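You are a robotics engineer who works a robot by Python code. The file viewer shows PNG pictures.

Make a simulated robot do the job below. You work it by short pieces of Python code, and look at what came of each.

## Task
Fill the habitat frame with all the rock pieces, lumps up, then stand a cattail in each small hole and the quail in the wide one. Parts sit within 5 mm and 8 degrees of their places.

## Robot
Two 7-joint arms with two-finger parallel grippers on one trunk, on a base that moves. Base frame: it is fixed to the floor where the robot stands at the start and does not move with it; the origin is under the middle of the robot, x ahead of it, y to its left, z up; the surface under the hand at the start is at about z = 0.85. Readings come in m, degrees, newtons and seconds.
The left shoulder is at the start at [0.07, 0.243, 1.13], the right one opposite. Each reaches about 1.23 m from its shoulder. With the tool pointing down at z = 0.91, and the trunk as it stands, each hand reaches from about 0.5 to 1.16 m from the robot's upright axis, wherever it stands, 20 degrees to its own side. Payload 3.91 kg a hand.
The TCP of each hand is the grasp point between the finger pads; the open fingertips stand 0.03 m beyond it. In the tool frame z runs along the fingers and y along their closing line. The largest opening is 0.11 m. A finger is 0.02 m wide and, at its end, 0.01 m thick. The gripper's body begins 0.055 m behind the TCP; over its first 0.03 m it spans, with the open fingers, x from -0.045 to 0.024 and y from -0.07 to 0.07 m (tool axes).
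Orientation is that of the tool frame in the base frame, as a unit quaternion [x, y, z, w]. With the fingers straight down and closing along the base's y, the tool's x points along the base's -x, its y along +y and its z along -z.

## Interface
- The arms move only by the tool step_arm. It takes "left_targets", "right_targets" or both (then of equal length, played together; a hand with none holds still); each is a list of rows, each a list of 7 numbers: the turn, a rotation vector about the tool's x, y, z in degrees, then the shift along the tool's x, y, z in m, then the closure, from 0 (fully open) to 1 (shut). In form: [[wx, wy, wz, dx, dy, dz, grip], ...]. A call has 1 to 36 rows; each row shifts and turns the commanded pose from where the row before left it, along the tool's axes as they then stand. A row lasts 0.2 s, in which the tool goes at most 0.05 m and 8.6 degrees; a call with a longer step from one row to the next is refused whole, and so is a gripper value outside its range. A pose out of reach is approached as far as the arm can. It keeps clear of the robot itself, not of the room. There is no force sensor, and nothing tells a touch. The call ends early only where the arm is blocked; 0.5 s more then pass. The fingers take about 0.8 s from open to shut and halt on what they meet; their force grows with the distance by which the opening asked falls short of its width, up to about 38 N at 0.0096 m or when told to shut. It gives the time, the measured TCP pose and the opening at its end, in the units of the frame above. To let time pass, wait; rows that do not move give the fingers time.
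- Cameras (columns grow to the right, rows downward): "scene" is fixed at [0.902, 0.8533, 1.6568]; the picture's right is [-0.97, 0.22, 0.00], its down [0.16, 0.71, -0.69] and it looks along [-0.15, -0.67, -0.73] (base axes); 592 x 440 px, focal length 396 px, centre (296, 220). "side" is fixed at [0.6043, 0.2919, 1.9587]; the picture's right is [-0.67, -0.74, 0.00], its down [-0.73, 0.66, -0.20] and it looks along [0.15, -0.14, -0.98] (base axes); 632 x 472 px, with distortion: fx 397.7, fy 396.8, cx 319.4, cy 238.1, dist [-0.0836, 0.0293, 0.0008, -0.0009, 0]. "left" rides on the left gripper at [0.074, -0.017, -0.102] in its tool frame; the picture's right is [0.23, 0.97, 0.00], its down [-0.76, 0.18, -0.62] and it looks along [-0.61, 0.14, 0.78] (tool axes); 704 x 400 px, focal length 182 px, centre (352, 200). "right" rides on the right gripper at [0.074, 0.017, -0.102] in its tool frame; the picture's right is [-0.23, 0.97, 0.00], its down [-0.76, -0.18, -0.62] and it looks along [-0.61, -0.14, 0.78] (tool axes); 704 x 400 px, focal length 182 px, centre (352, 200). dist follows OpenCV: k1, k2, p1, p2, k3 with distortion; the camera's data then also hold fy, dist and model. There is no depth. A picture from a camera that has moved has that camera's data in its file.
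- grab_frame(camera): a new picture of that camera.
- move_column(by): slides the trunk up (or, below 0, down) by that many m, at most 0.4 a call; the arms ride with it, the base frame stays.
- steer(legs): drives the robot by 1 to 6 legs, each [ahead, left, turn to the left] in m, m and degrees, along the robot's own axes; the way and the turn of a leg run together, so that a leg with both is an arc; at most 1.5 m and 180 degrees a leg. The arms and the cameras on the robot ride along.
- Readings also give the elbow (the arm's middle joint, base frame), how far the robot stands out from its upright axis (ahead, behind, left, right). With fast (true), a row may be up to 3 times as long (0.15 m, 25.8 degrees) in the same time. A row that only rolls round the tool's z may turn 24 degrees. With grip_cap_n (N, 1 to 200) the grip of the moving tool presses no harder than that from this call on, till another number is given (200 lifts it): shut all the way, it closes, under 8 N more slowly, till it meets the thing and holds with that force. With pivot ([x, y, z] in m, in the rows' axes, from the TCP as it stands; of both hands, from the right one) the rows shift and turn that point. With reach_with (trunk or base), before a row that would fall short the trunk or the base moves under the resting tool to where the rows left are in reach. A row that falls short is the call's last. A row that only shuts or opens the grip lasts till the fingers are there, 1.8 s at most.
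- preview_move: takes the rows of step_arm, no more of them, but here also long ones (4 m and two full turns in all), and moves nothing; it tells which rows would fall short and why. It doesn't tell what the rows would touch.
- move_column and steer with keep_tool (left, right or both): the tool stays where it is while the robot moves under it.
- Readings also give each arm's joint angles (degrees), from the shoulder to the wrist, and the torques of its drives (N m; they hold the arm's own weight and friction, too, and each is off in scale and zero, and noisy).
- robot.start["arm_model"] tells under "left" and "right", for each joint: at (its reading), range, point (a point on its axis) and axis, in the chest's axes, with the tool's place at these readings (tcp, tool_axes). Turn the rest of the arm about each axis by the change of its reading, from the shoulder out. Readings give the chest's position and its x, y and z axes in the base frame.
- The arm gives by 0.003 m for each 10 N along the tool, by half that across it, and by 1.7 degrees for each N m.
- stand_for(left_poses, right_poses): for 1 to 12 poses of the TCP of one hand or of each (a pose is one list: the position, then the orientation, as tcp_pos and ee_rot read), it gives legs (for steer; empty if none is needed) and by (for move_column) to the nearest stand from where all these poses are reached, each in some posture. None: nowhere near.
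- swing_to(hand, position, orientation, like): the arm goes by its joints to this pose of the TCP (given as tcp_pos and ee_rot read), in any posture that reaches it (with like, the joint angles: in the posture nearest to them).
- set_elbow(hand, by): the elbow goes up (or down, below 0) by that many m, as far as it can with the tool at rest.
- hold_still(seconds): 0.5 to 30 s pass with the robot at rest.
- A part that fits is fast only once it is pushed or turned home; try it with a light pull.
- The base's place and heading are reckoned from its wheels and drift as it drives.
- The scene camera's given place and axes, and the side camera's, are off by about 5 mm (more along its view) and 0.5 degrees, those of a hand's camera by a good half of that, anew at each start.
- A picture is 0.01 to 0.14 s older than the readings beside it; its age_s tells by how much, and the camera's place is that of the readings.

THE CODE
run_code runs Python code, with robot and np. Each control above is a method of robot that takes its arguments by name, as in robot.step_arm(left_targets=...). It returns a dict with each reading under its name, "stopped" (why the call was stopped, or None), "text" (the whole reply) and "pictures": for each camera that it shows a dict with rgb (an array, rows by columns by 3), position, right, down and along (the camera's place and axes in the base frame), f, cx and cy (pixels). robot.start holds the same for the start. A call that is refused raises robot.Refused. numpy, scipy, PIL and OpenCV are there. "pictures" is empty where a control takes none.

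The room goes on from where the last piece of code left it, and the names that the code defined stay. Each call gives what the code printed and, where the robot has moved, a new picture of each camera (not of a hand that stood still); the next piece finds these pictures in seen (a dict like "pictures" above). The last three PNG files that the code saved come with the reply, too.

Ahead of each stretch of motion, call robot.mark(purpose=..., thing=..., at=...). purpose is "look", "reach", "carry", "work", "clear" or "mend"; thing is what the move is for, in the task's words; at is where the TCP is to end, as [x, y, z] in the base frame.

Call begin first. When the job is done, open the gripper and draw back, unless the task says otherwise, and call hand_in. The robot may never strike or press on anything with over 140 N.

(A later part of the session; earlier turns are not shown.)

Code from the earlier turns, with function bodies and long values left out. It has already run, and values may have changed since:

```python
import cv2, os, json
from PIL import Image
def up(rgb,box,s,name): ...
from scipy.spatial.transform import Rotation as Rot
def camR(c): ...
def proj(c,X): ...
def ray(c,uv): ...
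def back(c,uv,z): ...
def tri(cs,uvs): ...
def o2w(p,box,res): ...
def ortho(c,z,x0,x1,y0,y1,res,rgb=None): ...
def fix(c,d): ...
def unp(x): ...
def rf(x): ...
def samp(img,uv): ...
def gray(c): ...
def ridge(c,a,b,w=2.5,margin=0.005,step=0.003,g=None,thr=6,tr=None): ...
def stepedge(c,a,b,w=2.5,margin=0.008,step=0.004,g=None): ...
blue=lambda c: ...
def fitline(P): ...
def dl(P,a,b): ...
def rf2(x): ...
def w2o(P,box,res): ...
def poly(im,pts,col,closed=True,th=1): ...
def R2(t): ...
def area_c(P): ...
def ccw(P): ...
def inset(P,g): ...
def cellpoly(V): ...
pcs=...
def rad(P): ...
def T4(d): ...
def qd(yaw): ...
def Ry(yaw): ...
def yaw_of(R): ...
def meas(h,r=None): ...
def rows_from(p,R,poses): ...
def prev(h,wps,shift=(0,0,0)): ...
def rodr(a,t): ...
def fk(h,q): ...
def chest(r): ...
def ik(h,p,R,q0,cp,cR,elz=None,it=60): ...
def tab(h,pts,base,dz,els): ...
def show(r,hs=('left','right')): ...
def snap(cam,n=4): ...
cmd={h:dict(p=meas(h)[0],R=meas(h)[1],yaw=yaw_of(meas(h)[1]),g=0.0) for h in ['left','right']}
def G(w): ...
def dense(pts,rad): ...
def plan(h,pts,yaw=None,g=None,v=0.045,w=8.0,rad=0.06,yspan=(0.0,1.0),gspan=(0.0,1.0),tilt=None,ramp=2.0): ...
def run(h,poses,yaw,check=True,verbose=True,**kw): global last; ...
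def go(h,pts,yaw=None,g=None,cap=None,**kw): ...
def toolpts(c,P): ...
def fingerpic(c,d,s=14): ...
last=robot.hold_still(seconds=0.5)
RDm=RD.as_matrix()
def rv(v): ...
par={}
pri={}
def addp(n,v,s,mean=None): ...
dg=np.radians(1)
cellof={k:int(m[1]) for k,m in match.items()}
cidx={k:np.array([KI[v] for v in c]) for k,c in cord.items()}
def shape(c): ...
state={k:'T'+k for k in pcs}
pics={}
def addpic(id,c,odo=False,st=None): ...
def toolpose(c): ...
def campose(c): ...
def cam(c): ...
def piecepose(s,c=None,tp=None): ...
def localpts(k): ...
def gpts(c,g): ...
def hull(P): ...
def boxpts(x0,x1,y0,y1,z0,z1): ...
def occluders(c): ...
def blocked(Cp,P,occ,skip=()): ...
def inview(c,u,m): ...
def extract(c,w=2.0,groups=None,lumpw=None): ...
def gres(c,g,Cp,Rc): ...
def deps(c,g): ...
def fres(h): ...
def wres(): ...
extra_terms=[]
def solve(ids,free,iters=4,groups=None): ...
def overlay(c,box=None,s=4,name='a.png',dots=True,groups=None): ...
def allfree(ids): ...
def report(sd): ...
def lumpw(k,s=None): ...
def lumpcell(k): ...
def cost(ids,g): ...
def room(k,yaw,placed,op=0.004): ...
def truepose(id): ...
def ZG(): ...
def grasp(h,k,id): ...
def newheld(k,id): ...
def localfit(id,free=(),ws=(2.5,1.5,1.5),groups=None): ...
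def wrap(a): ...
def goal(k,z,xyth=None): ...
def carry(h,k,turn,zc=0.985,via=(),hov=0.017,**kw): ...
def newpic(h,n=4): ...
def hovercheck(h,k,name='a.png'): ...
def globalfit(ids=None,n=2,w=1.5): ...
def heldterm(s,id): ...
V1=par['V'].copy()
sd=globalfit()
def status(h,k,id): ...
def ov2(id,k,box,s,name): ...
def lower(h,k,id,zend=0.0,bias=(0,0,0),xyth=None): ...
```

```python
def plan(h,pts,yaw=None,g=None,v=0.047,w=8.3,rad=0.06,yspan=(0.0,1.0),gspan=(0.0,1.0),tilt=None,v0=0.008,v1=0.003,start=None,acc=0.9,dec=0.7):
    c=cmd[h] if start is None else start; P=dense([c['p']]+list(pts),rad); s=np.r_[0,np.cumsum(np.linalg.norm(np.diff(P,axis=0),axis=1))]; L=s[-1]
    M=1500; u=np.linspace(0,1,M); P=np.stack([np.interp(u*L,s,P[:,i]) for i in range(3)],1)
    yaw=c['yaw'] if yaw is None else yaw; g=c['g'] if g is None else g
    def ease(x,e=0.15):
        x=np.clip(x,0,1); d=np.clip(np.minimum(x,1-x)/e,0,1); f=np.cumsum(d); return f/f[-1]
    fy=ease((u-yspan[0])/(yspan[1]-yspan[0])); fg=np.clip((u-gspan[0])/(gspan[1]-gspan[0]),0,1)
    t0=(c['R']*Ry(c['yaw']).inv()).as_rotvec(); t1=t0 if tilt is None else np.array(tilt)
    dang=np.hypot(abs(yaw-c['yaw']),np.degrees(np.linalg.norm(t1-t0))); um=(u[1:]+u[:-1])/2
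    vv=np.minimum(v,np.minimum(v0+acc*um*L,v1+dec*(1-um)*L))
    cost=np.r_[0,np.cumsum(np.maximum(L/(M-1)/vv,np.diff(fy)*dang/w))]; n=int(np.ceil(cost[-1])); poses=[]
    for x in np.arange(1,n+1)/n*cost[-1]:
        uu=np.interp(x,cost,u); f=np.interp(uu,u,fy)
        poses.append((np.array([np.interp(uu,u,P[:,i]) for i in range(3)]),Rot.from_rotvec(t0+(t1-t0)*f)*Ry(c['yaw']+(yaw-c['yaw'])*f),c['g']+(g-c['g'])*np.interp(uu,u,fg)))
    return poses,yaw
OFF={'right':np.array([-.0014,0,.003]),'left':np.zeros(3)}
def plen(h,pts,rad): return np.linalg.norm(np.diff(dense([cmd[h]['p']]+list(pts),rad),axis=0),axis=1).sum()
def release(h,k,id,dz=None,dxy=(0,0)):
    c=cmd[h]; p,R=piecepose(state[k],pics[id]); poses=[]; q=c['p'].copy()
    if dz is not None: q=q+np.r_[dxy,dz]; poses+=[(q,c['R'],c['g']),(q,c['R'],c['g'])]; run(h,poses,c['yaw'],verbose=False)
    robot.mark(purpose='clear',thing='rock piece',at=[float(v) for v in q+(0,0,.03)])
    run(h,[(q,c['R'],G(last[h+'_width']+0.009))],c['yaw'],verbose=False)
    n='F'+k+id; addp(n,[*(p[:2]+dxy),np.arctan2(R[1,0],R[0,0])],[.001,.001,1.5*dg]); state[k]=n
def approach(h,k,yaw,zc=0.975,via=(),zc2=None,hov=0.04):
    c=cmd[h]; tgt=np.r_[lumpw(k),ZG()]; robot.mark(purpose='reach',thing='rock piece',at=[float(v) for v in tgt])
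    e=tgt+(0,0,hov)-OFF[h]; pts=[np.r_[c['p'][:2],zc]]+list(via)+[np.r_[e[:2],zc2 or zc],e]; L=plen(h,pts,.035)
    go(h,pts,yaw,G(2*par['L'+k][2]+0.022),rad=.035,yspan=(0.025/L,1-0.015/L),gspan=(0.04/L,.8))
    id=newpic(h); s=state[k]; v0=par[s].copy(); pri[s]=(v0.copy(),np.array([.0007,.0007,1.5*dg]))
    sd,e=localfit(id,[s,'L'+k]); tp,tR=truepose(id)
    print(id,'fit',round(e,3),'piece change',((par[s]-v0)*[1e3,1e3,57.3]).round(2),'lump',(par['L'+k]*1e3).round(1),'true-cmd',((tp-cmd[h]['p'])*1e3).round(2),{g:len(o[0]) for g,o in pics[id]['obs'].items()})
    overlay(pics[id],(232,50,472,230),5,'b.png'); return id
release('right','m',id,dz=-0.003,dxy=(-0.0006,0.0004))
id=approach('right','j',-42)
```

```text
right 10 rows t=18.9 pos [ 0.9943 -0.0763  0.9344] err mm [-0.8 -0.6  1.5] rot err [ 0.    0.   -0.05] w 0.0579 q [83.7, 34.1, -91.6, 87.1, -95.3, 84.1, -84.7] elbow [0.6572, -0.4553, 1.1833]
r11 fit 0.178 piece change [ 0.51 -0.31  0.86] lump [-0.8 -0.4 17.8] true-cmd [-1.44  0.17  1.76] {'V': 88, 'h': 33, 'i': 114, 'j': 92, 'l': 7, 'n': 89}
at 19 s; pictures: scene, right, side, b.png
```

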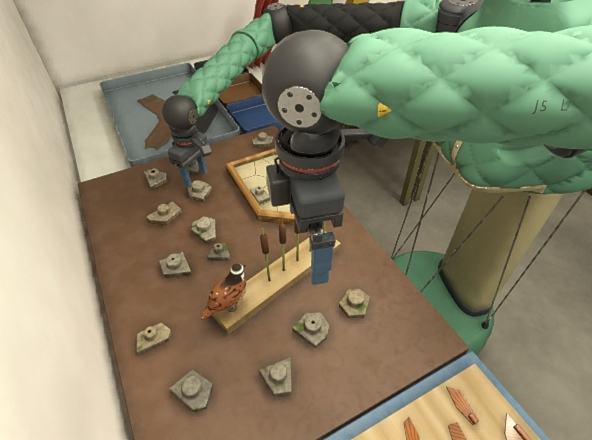

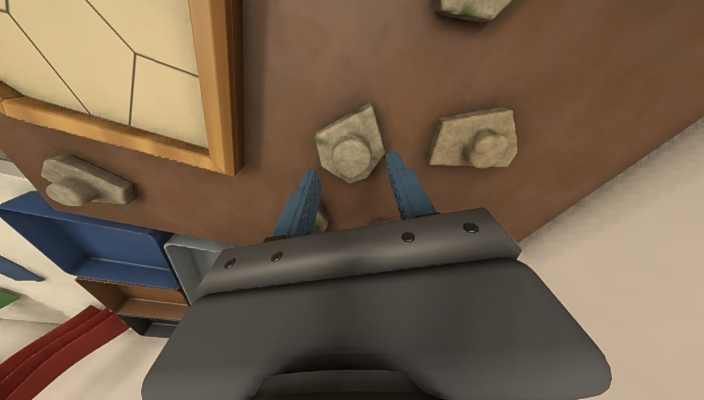

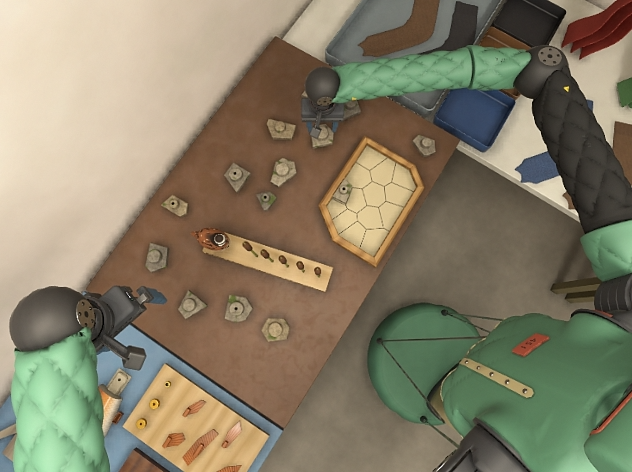

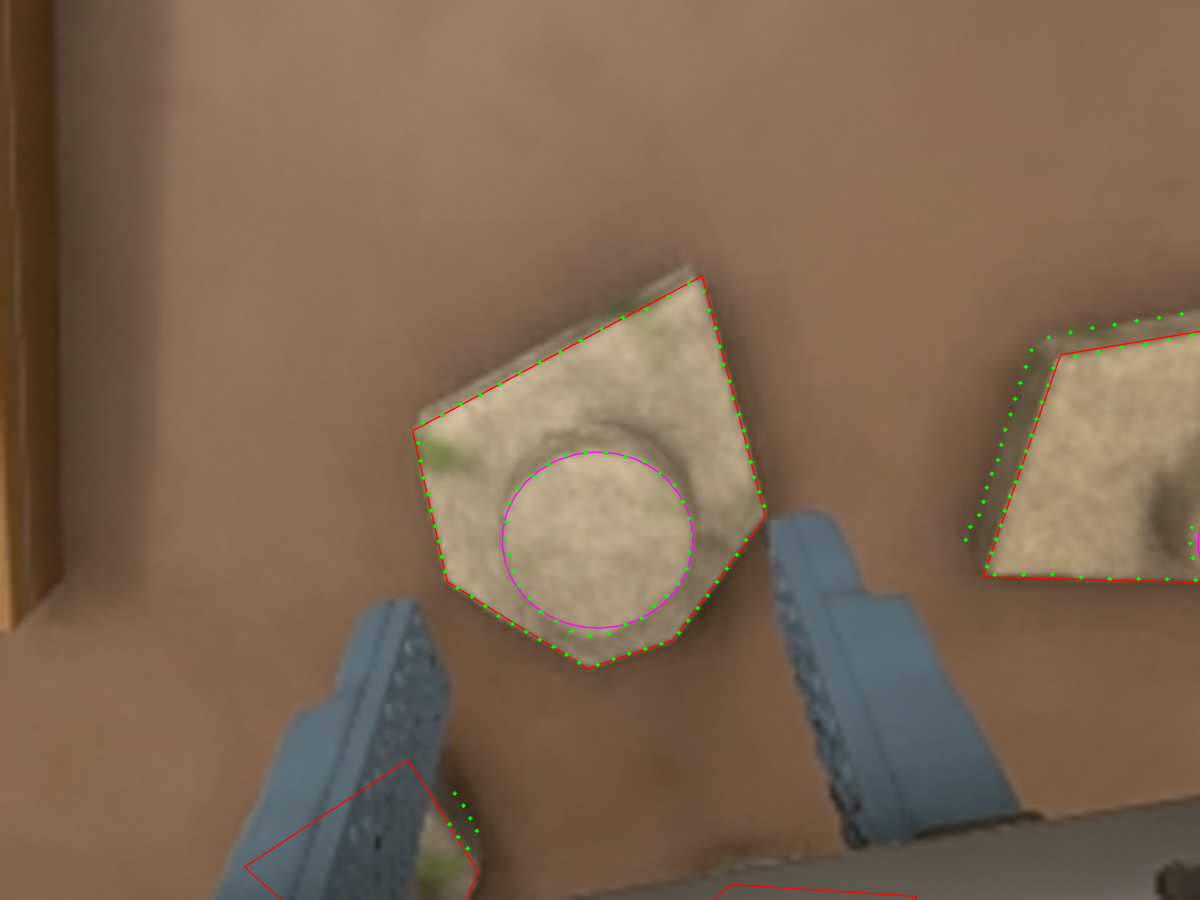

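```python
def grasp(h,k,id):
    p,R=truepose(id); c=cmd[h]; tgt=np.r_[lumpw(k),ZG()-0.0008]; dlt=tgt-p
    robot.mark(purpose='reach',thing='rock piece',at=[float(v) for v in tgt])
    end=c['p']+dlt
    poses,y=plan(h,[end+(0,0,0.022),end],None,G(2*par['L'+k][2]+0.011),v=0.025,rad=0.012)
    poses+=[poses[-1],(poses[-1][0],poses[-1][1],1.0)]
    run(h,poses,y,grip_cap_n=20)
    assert abs(last[h+'_width']-2*par['L'+k][2])<0.005,'odd width'
    id=newpic(h); c=pics[id]; localfit(id,groups=['V']+[o for o in pcs if o!=k],ws=(2.5,1.5))
    s=newheld(k,id); c['st'][k]=s; pri[s][1][3]=.002; heldterm(s,id); v0=par[s].copy(); sd,e=localfit(id,[s]); tp,tR=truepose(id)
    print(id,'fit',round(e,3),'held',(par[s]*[1e3,1e3,57.3,1e3,57.3,57.3]).round(2),'change',((par[s]-v0)*[1e3,1e3,57.3,1e3,57.3,57.3]).round(2),'true-cmd',((tp-cmd[h]['p'])*1e3).round(2))
    return id
def carry(h,k,turn,zc=0.985,via=(),hov=0.018,zc2=None,**kw):
    c=cmd[h]; p,yaw=goal(k,par['ZF'][0]+hov); yaw=c['yaw']+turn+wrap(yaw-c['yaw']-turn)
    robot.mark(purpose='carry',thing='rock piece',at=[float(v) for v in p-(0,0,hov)]); p=p-OFF[h]
    pts=[np.r_[c['p'][:2],zc]]+list(via)+[np.r_[p[:2],zc2 or zc],p]; L=plen(h,pts,.04)
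    go(h,pts,yaw,rad=0.04,yspan=(0.02/L,1-0.02/L),**kw); print('yaw',round(yaw,1))
def hovercheck(h,k,gid=None,name='a.png'):
    id=newpic(h); c=pics[id]; s=state[k]; v0=par[s].copy(); Fs=[v for v in state.values() if v[0]=='F']
    ids=[id]+([gid] if gid else []); old=[i for i in pics if i not in ids and any(pics[i]['obs'] and g in pics[i]['obs'] and pics[i]['st'][g] in Fs for g in pics[i]['st'])]
    for w in(2.5,1.5,1.5):
        extract(c,w); sd,e=solve(ids+old,['d'+i for i in ids]+[s]+Fs,2)
    print(id,'fit',round(e,3),'held change',((par[s]-v0)*[1e3,1e3,57.3,1e3,57.3,57.3]).round(2),'sd',(sd['d'+id][3:]*1e3).round(2),'n',{g:len(o[0]) for g,o in c['obs'].items()})
    status(h,k,id); placed(); overlay(c,(232,50,472,230),6,name); return id
def placed():
    print(' placed:',{k:tuple(float(x) for x in np.r_[(par[s][:2]-shape(cellof[k])[1])*1e3,np.degrees(par[s][2])].round(1)) for k,s in state.items() if s[0]=='F'})
gid=grasp('right','j',id)
carry('right','j',89)
id=hovercheck('right','j',gid)
```

```text
right 6 rows t=21.8 pos [ 0.9943 -0.0756  0.8983] err mm [-0.2 -0.3  4.9] rot err [-0.04 -0.11  0.06] w 0.0376 q [81.6, 33.5, -92.4, 85.9, -96.9, 82.1, -85.2] elbow [0.6572, -0.4504, 1.1641]
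r12 fit 0.195 held [  0.78  -0.38 -45.96 -48.52   0.06  -0.01] change [ 0.15  1.08  0.04 -0.    0.05 -0.13] true-cmd [-0.58  1.03  4.08]
right 16 rows t=25.3 pos [ 0.7122 -0.0085  0.9281] err mm [-0.9 -1.6  1.9] rot err [-0.02 -0.26 -0.26] w 0.0376 q [82.8, 39.9, -96.0, 124.5, -101.3, 84.3, -140.4] elbow [0.6279, -0.4999, 1.1777]
yaw 46.0
r13 fit 0.163 held change [-0.11  0.22 -0.23  0.02 -0.06  0.09] sd [0.08 0.08 0.09] n {'V': 249, 'e': 68, 'j': 74, 'k': 30, 'l': 74, 'm': 1, 'n': 10}
 piece-cell mm [-0.8  -1.92 17.34] rot [-0.04 -0.2  -0.4 ]  true-cmd [-2.18 -2.    2.31] [ 0.01 -0.25 -0.17]
 placed: {'m': (0.6, 0.1, -0.6)}
at 25 s; pictures: scene, right, side, a.png
```

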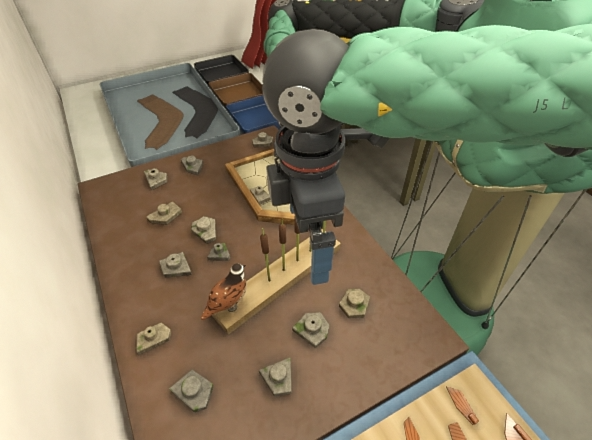

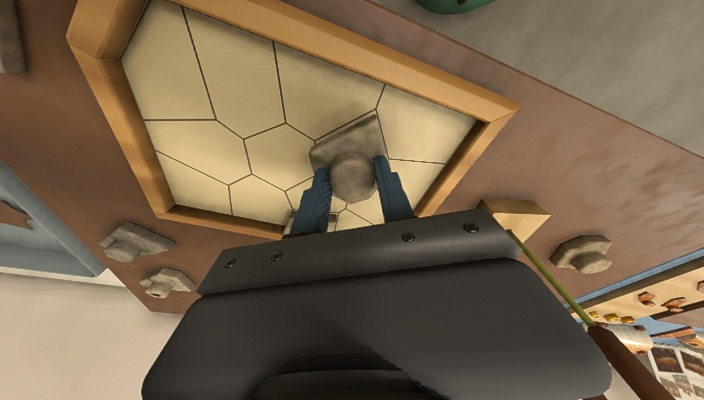

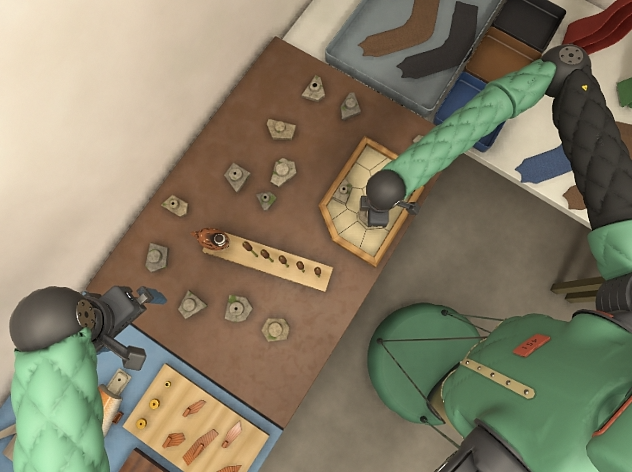

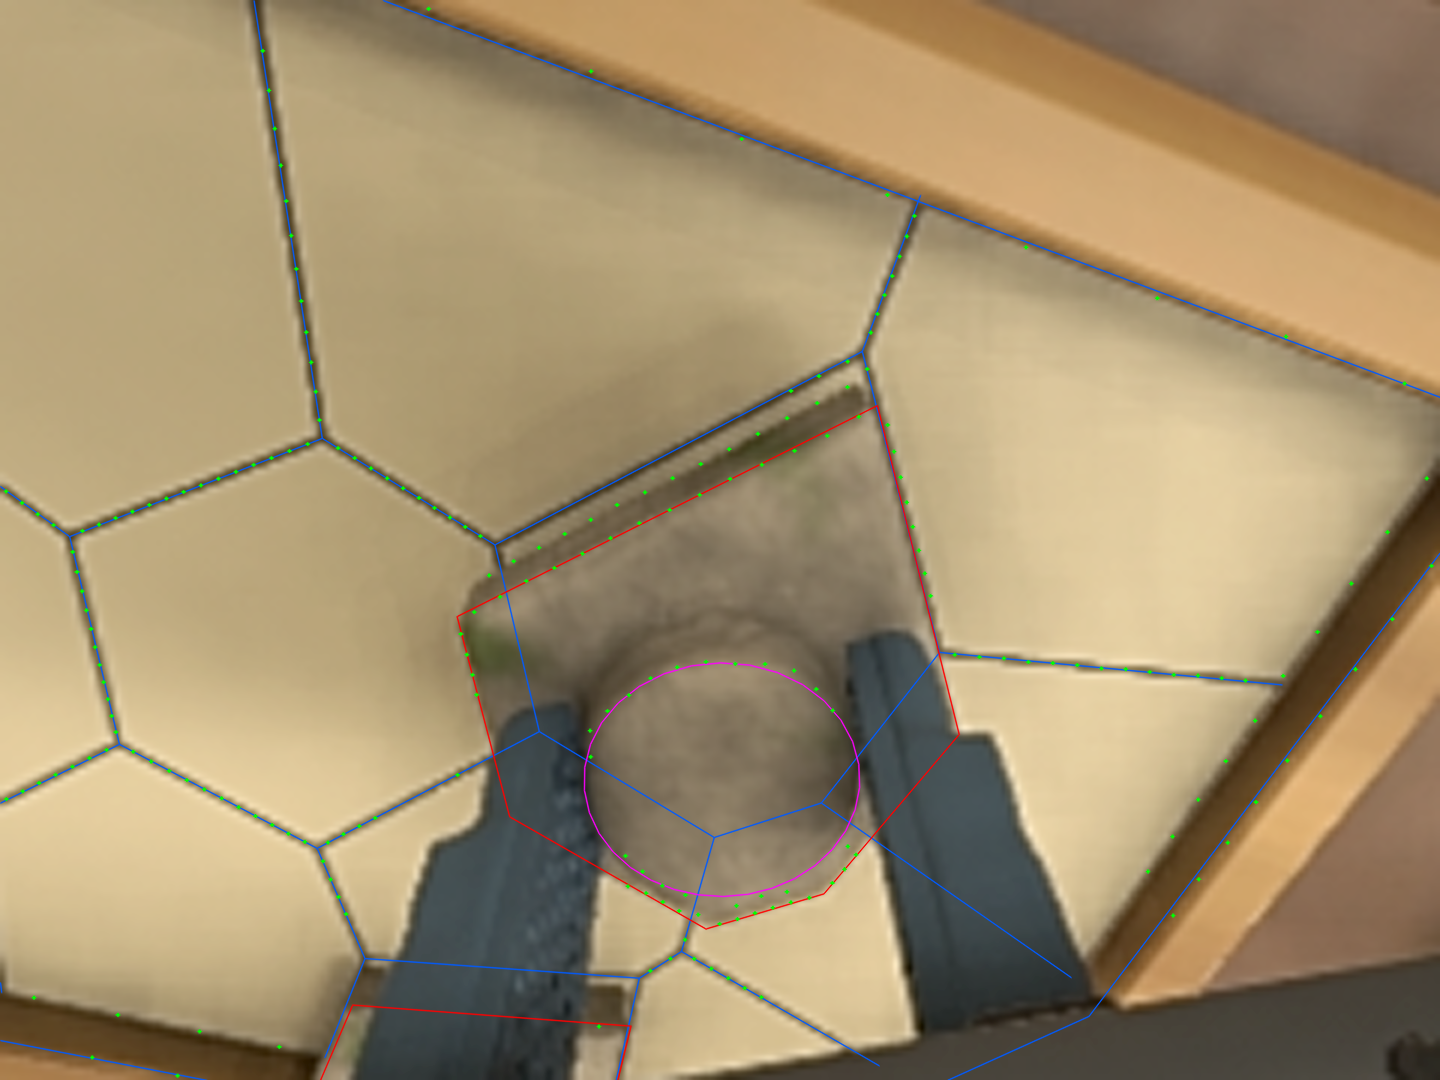

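```python
def seatcheck(h,k,gid,hid,name='a.png'):
    id=newpic(h); c=pics[id]; s=state[k]; v0=par[s].copy()
    s2='H'+k+id; addp(s2,v0,[.0005,.0005,1*dg,.003,.7*dg,.7*dg]); c['st'][k]=s2; state[k]=s2
    sd,e=localfit(id,[s2]); print(id,'fit',round(e,3),'slip in hand',((par[s2]-v0)*[1e3,1e3,57.3,1e3,57.3,57.3]).round(2),last[h+'_joint torques'])
    status(h,k,id); overlay(c,(232,50,472,230),6,name); return id
print(last['right_joint torques'],last['chest position'],last['chest axes'])
lower('right','j',id,bias=(0,0,-0.002))
print(last['chest position'],last['chest axes'])
id2=seatcheck('right','j',gid,id)
```

```text
[42.76, 1.34, 16.29, 1.77, 0.25, -0.11, -0.07] [0.1322, 0.0626, 1.2366] [[1.0, -0.0016, -0.0083], [0.0015, 1.0, -0.0019], [0.0083, 0.0019, 1.0]]
shift [  0.8    1.91 -19.34] 0.4
right 6 rows t=26.7 pos [ 0.712  -0.007   0.9144] err mm [-1.9 -2.   7.6] rot err [ 0.05 -0.11 -0.1 ] w 0.0376 q [81.8, 39.6, -96.6, 123.8, -102.4, 83.6, -141.1] elbow [0.6218, -0.5007, 1.1705]
[0.1313, 0.0615, 1.2367] [[1.0, -0.0016, -0.0076], [0.0016, 1.0, -0.0018], [0.0076, 0.0018, 1.0]]
r14 fit 0.153 slip in hand [-0.49  0.41 -0.5   0.66 -0.5   0.38] [35.92, 1.66, 10.92, 0.38, 0.35, -0.38, -0.01]
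 piece-cell mm [-0.84 -0.37  3.6 ] rot [-0.65 -0.19 -0.38]  true-cmd [-2.29 -2.31  7.26] [ 0.03 -0.13 -0.05]
at 27 s; pictures: scene, right, side, a.png
```

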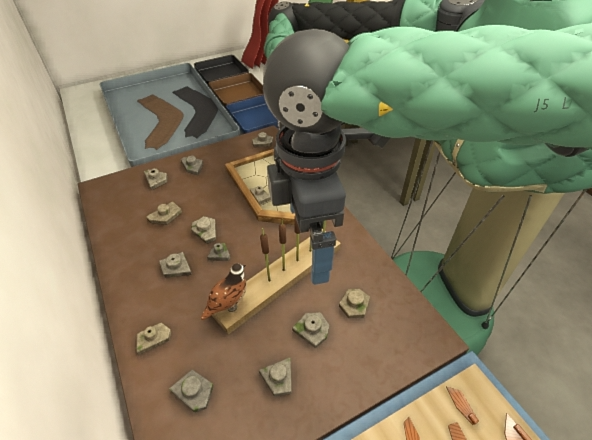

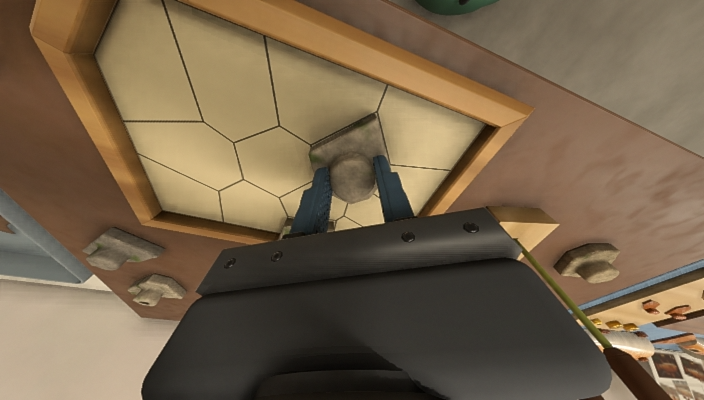

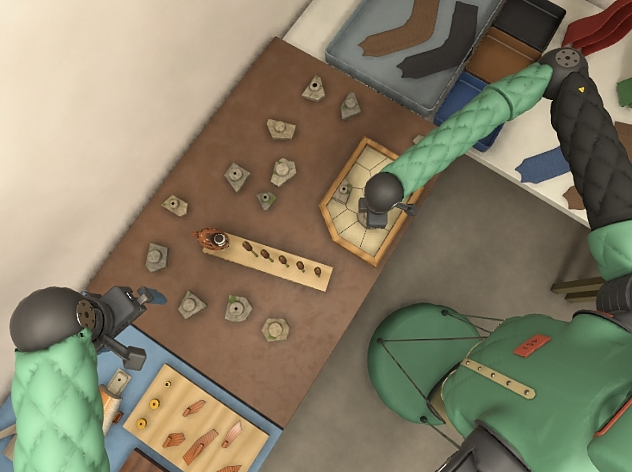

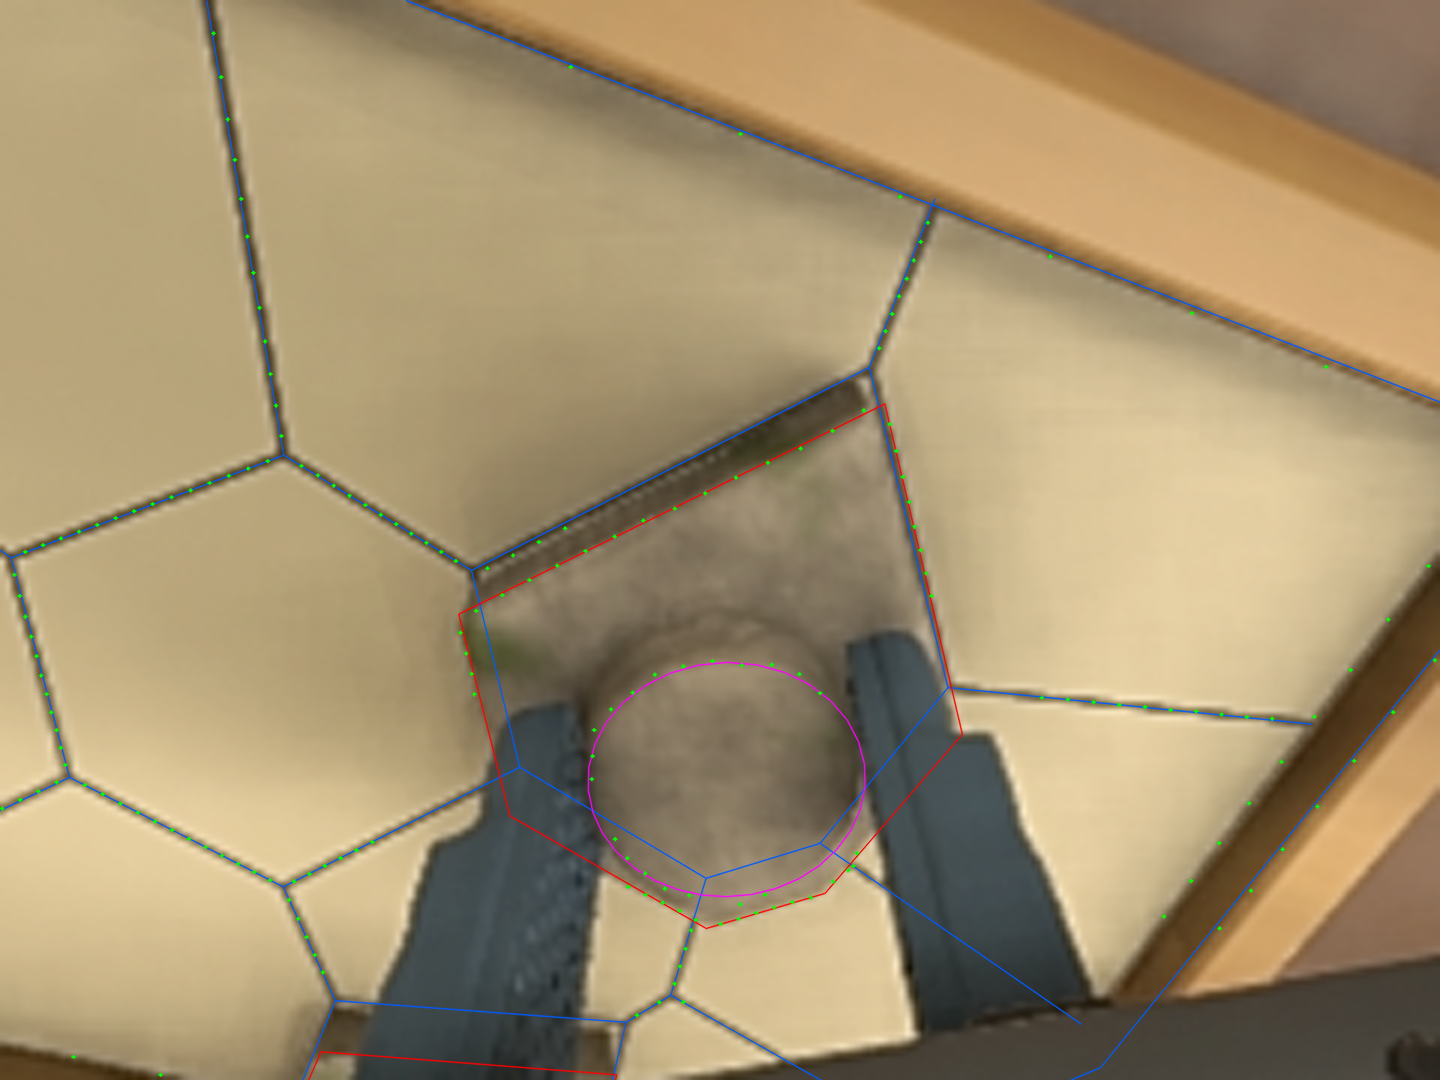

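```python
addp('FOOT',[0.0],.004)
def piecepose(s,c=None,tp=None):
    v=par[s]; ct,st_=np.cos(v[2]),np.sin(v[2]); Rz=np.array([[ct,-st_,0],[st_,ct,0],[0,0,1]])
    if s[0]=='T': return np.array([v[0],v[1],par['ZT'][0]]),Rz
    if s[0]=='F': return np.array([v[0],v[1],par['ZF'][0]+par['FOOT'][0]]),Rz
    p,R=toolpose(c) if tp is None else tp; F=R@RDm.T
    return p+F@np.array([v[0],v[1],v[3]]),F@rv(np.array([v[4],v[5],0]))@Rz
def deps(c,g):
    s={c['name'],'d'+c['id'],'V'}|({'odo'} if c['odo'] else set())
    if g=='V': return s|{'ZF','RH'}
    st=c['st'][g]; return s|{st,'L'+g,'O'+g,'TH','HL','gap'}|{'T':{'ZT'},'F':{'ZF','FOOT'},'H':set()}[st[0]]
for n in('side','scene'):
    id='x'+n; c=addpic(id,snap(n,4),st={'m':state['m']})
    for w in(2,1.5): extract(c,w,['m'])
pri[state['m']][1][:]=[.004,.004,3*dg]
for it in range(3):
    for i in['xside','xscene','r13','r14']: extract(pics[i],2.5,['m'])
    sd,e=solve(['xside','xscene','r13','r14'],[state['m'],'FOOT'],2,['m'])
    print(par['FOOT'],sd); placed()
a=overlay(pics['xscene'],(235,170,290,220),14,None,groups=['m','V']); b=overlay(pics['xside'],(318,165,373,215),14,None,groups=['m','V']); Image.fromarray(np.hstack([a,b])).save('a.png')
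im=cv2.resize(np.ascontiguousarray(pics['r14']['rgb'][190:330,70:210]),None,fx=8,fy=8,interpolation=cv2.INTER_CUBIC); Image.fromarray((255*(im/255.)**.7).astype(np.uint8)).save('b.png')
im=cv2.resize(np.ascontiguousarray(pics['r14']['rgb'][220:300,530:640]),None,fx=12,fy=12,interpolation=cv2.INTER_CUBIC); Image.fromarray((255*(im/255.)**.7).astype(np.uint8)).save('c.png')
```

```text
[0.0024] {'Fmr10': array([0.0006, 0.0009, 0.0234]), 'FOOT': array([0.0014])}
 placed: {'m': (-0.5, -1.1, -0.1)}
[0.0025] {'Fmr10': array([0.0006, 0.0009, 0.0235]), 'FOOT': array([0.0014])}
 placed: {'m': (-0.7, -1.2, -0.3)}
[0.0025] {'Fmr10': array([0.0006, 0.0009, 0.0234]), 'FOOT': array([0.0014])}
 placed: {'m': (-0.7, -1.2, -0.3)}
at 27 s; pictures: a.png, b.png, c.png
```

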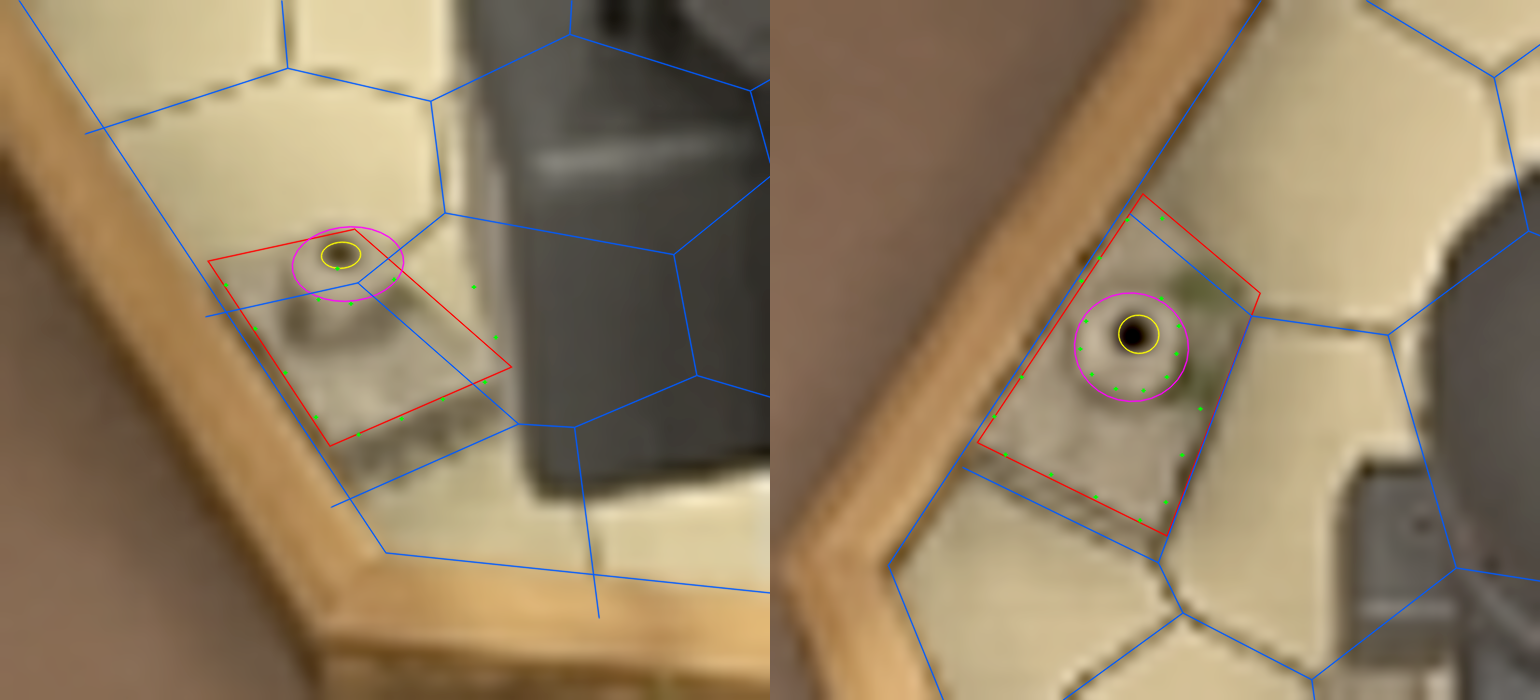

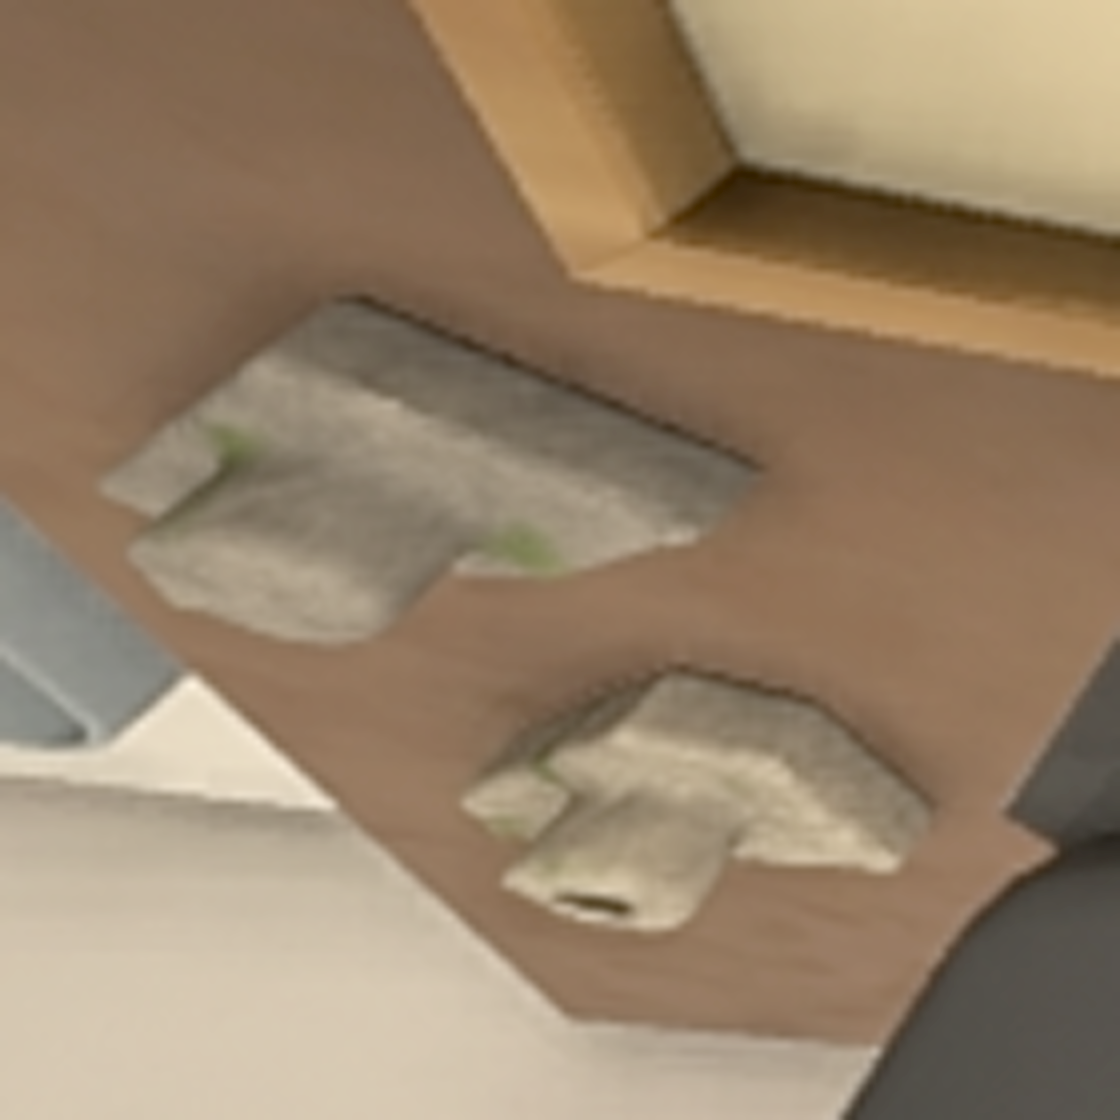

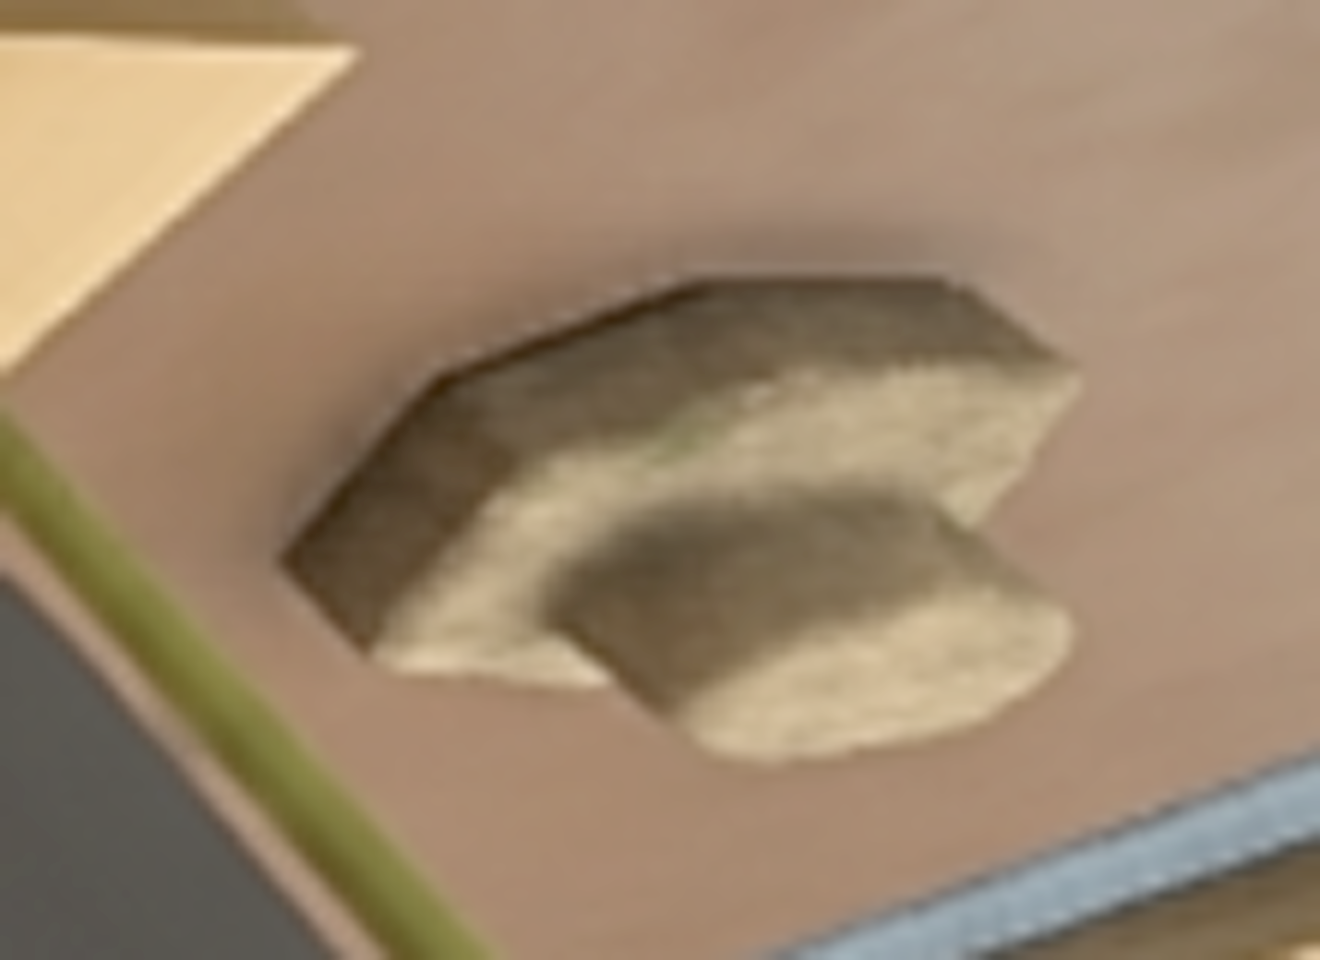

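```python
par['FOOT'][:]=.0026; pri['FOOT']=(np.array([.0026]),np.array([.0004])); pri[state['m']][1][:]=[.001,.001,1.5*dg]; par[state['m']][:]=pri[state['m']][0]
for i in('xside','xscene'): del pics[i]
npic=[20]
def newpic(h,n=4):
    npic[0]+=1; id=h[0]+str(npic[0]); addpic(id,snap(h,n)); return id
def ZG(): return 0.8995
def release(h,k,id,dz=0.0,s=None):
    c=cmd[h]; p,R=piecepose(s or state[k],pics[id]); q=c['p']+(0,0,dz)
    robot.mark(purpose='clear',thing='rock piece',at=[float(v) for v in q+(0,0,.03)])
    run(h,([(q,c['R'],c['g'])] if dz else [])+[(q,c['R'],G(last[h+'_width']+0.009))],c['yaw'],verbose=False)
    n='F'+k+id; addp(n,[*p[:2],np.arctan2(R[1,0],R[0,0])],[.0007,.0007,1.*dg]); state[k]=n
release('right','j',id2,dz=0.004,s=pics[id]['st']['j'])
OFF['right']=np.array([-.0016,-.0005,.0018])
id=approach('right','n',20)
```

```text
Traceback (most recent call last):
  File "code30", line 13, in <module>
    release('right','j',id2,dz=0.004,s=pics[id]['st']['j'])
                                       ~~~~^^^^
KeyError: 'xscene'
at 27 s; pictures: none, as the robot has not moved
```

```python
release('right','j','r14',dz=0.004,s=pics['r13']['st']['j'])
OFF['right']=np.array([-.0016,-.0005,.0018])
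aid=approach('right','n',20)
```

```text
right 12 rows t=30.0 pos [ 0.7653 -0.2879  0.9389] err mm [-1.9 -2.5  1.2] rot err [ 0.25 -0.07 -0.19] w 0.0502 q [82.6, 66.8, -93.6, 120.0, -98.2, 82.0, -146.2] elbow [0.4354, -0.6632, 1.2049]
r21 fit 0.195 piece change [ 0.52 -0.05 -0.23] lump [-1.4  0.7 14. ] true-cmd [-2.49 -2.57  1.05] {'V': 184, 'a': 24, 'f': 8, 'g': 48, 'h': 10, 'j': 42, 'm': 58, 'n': 89}
at 30 s; pictures: scene, right, side, b.png
```

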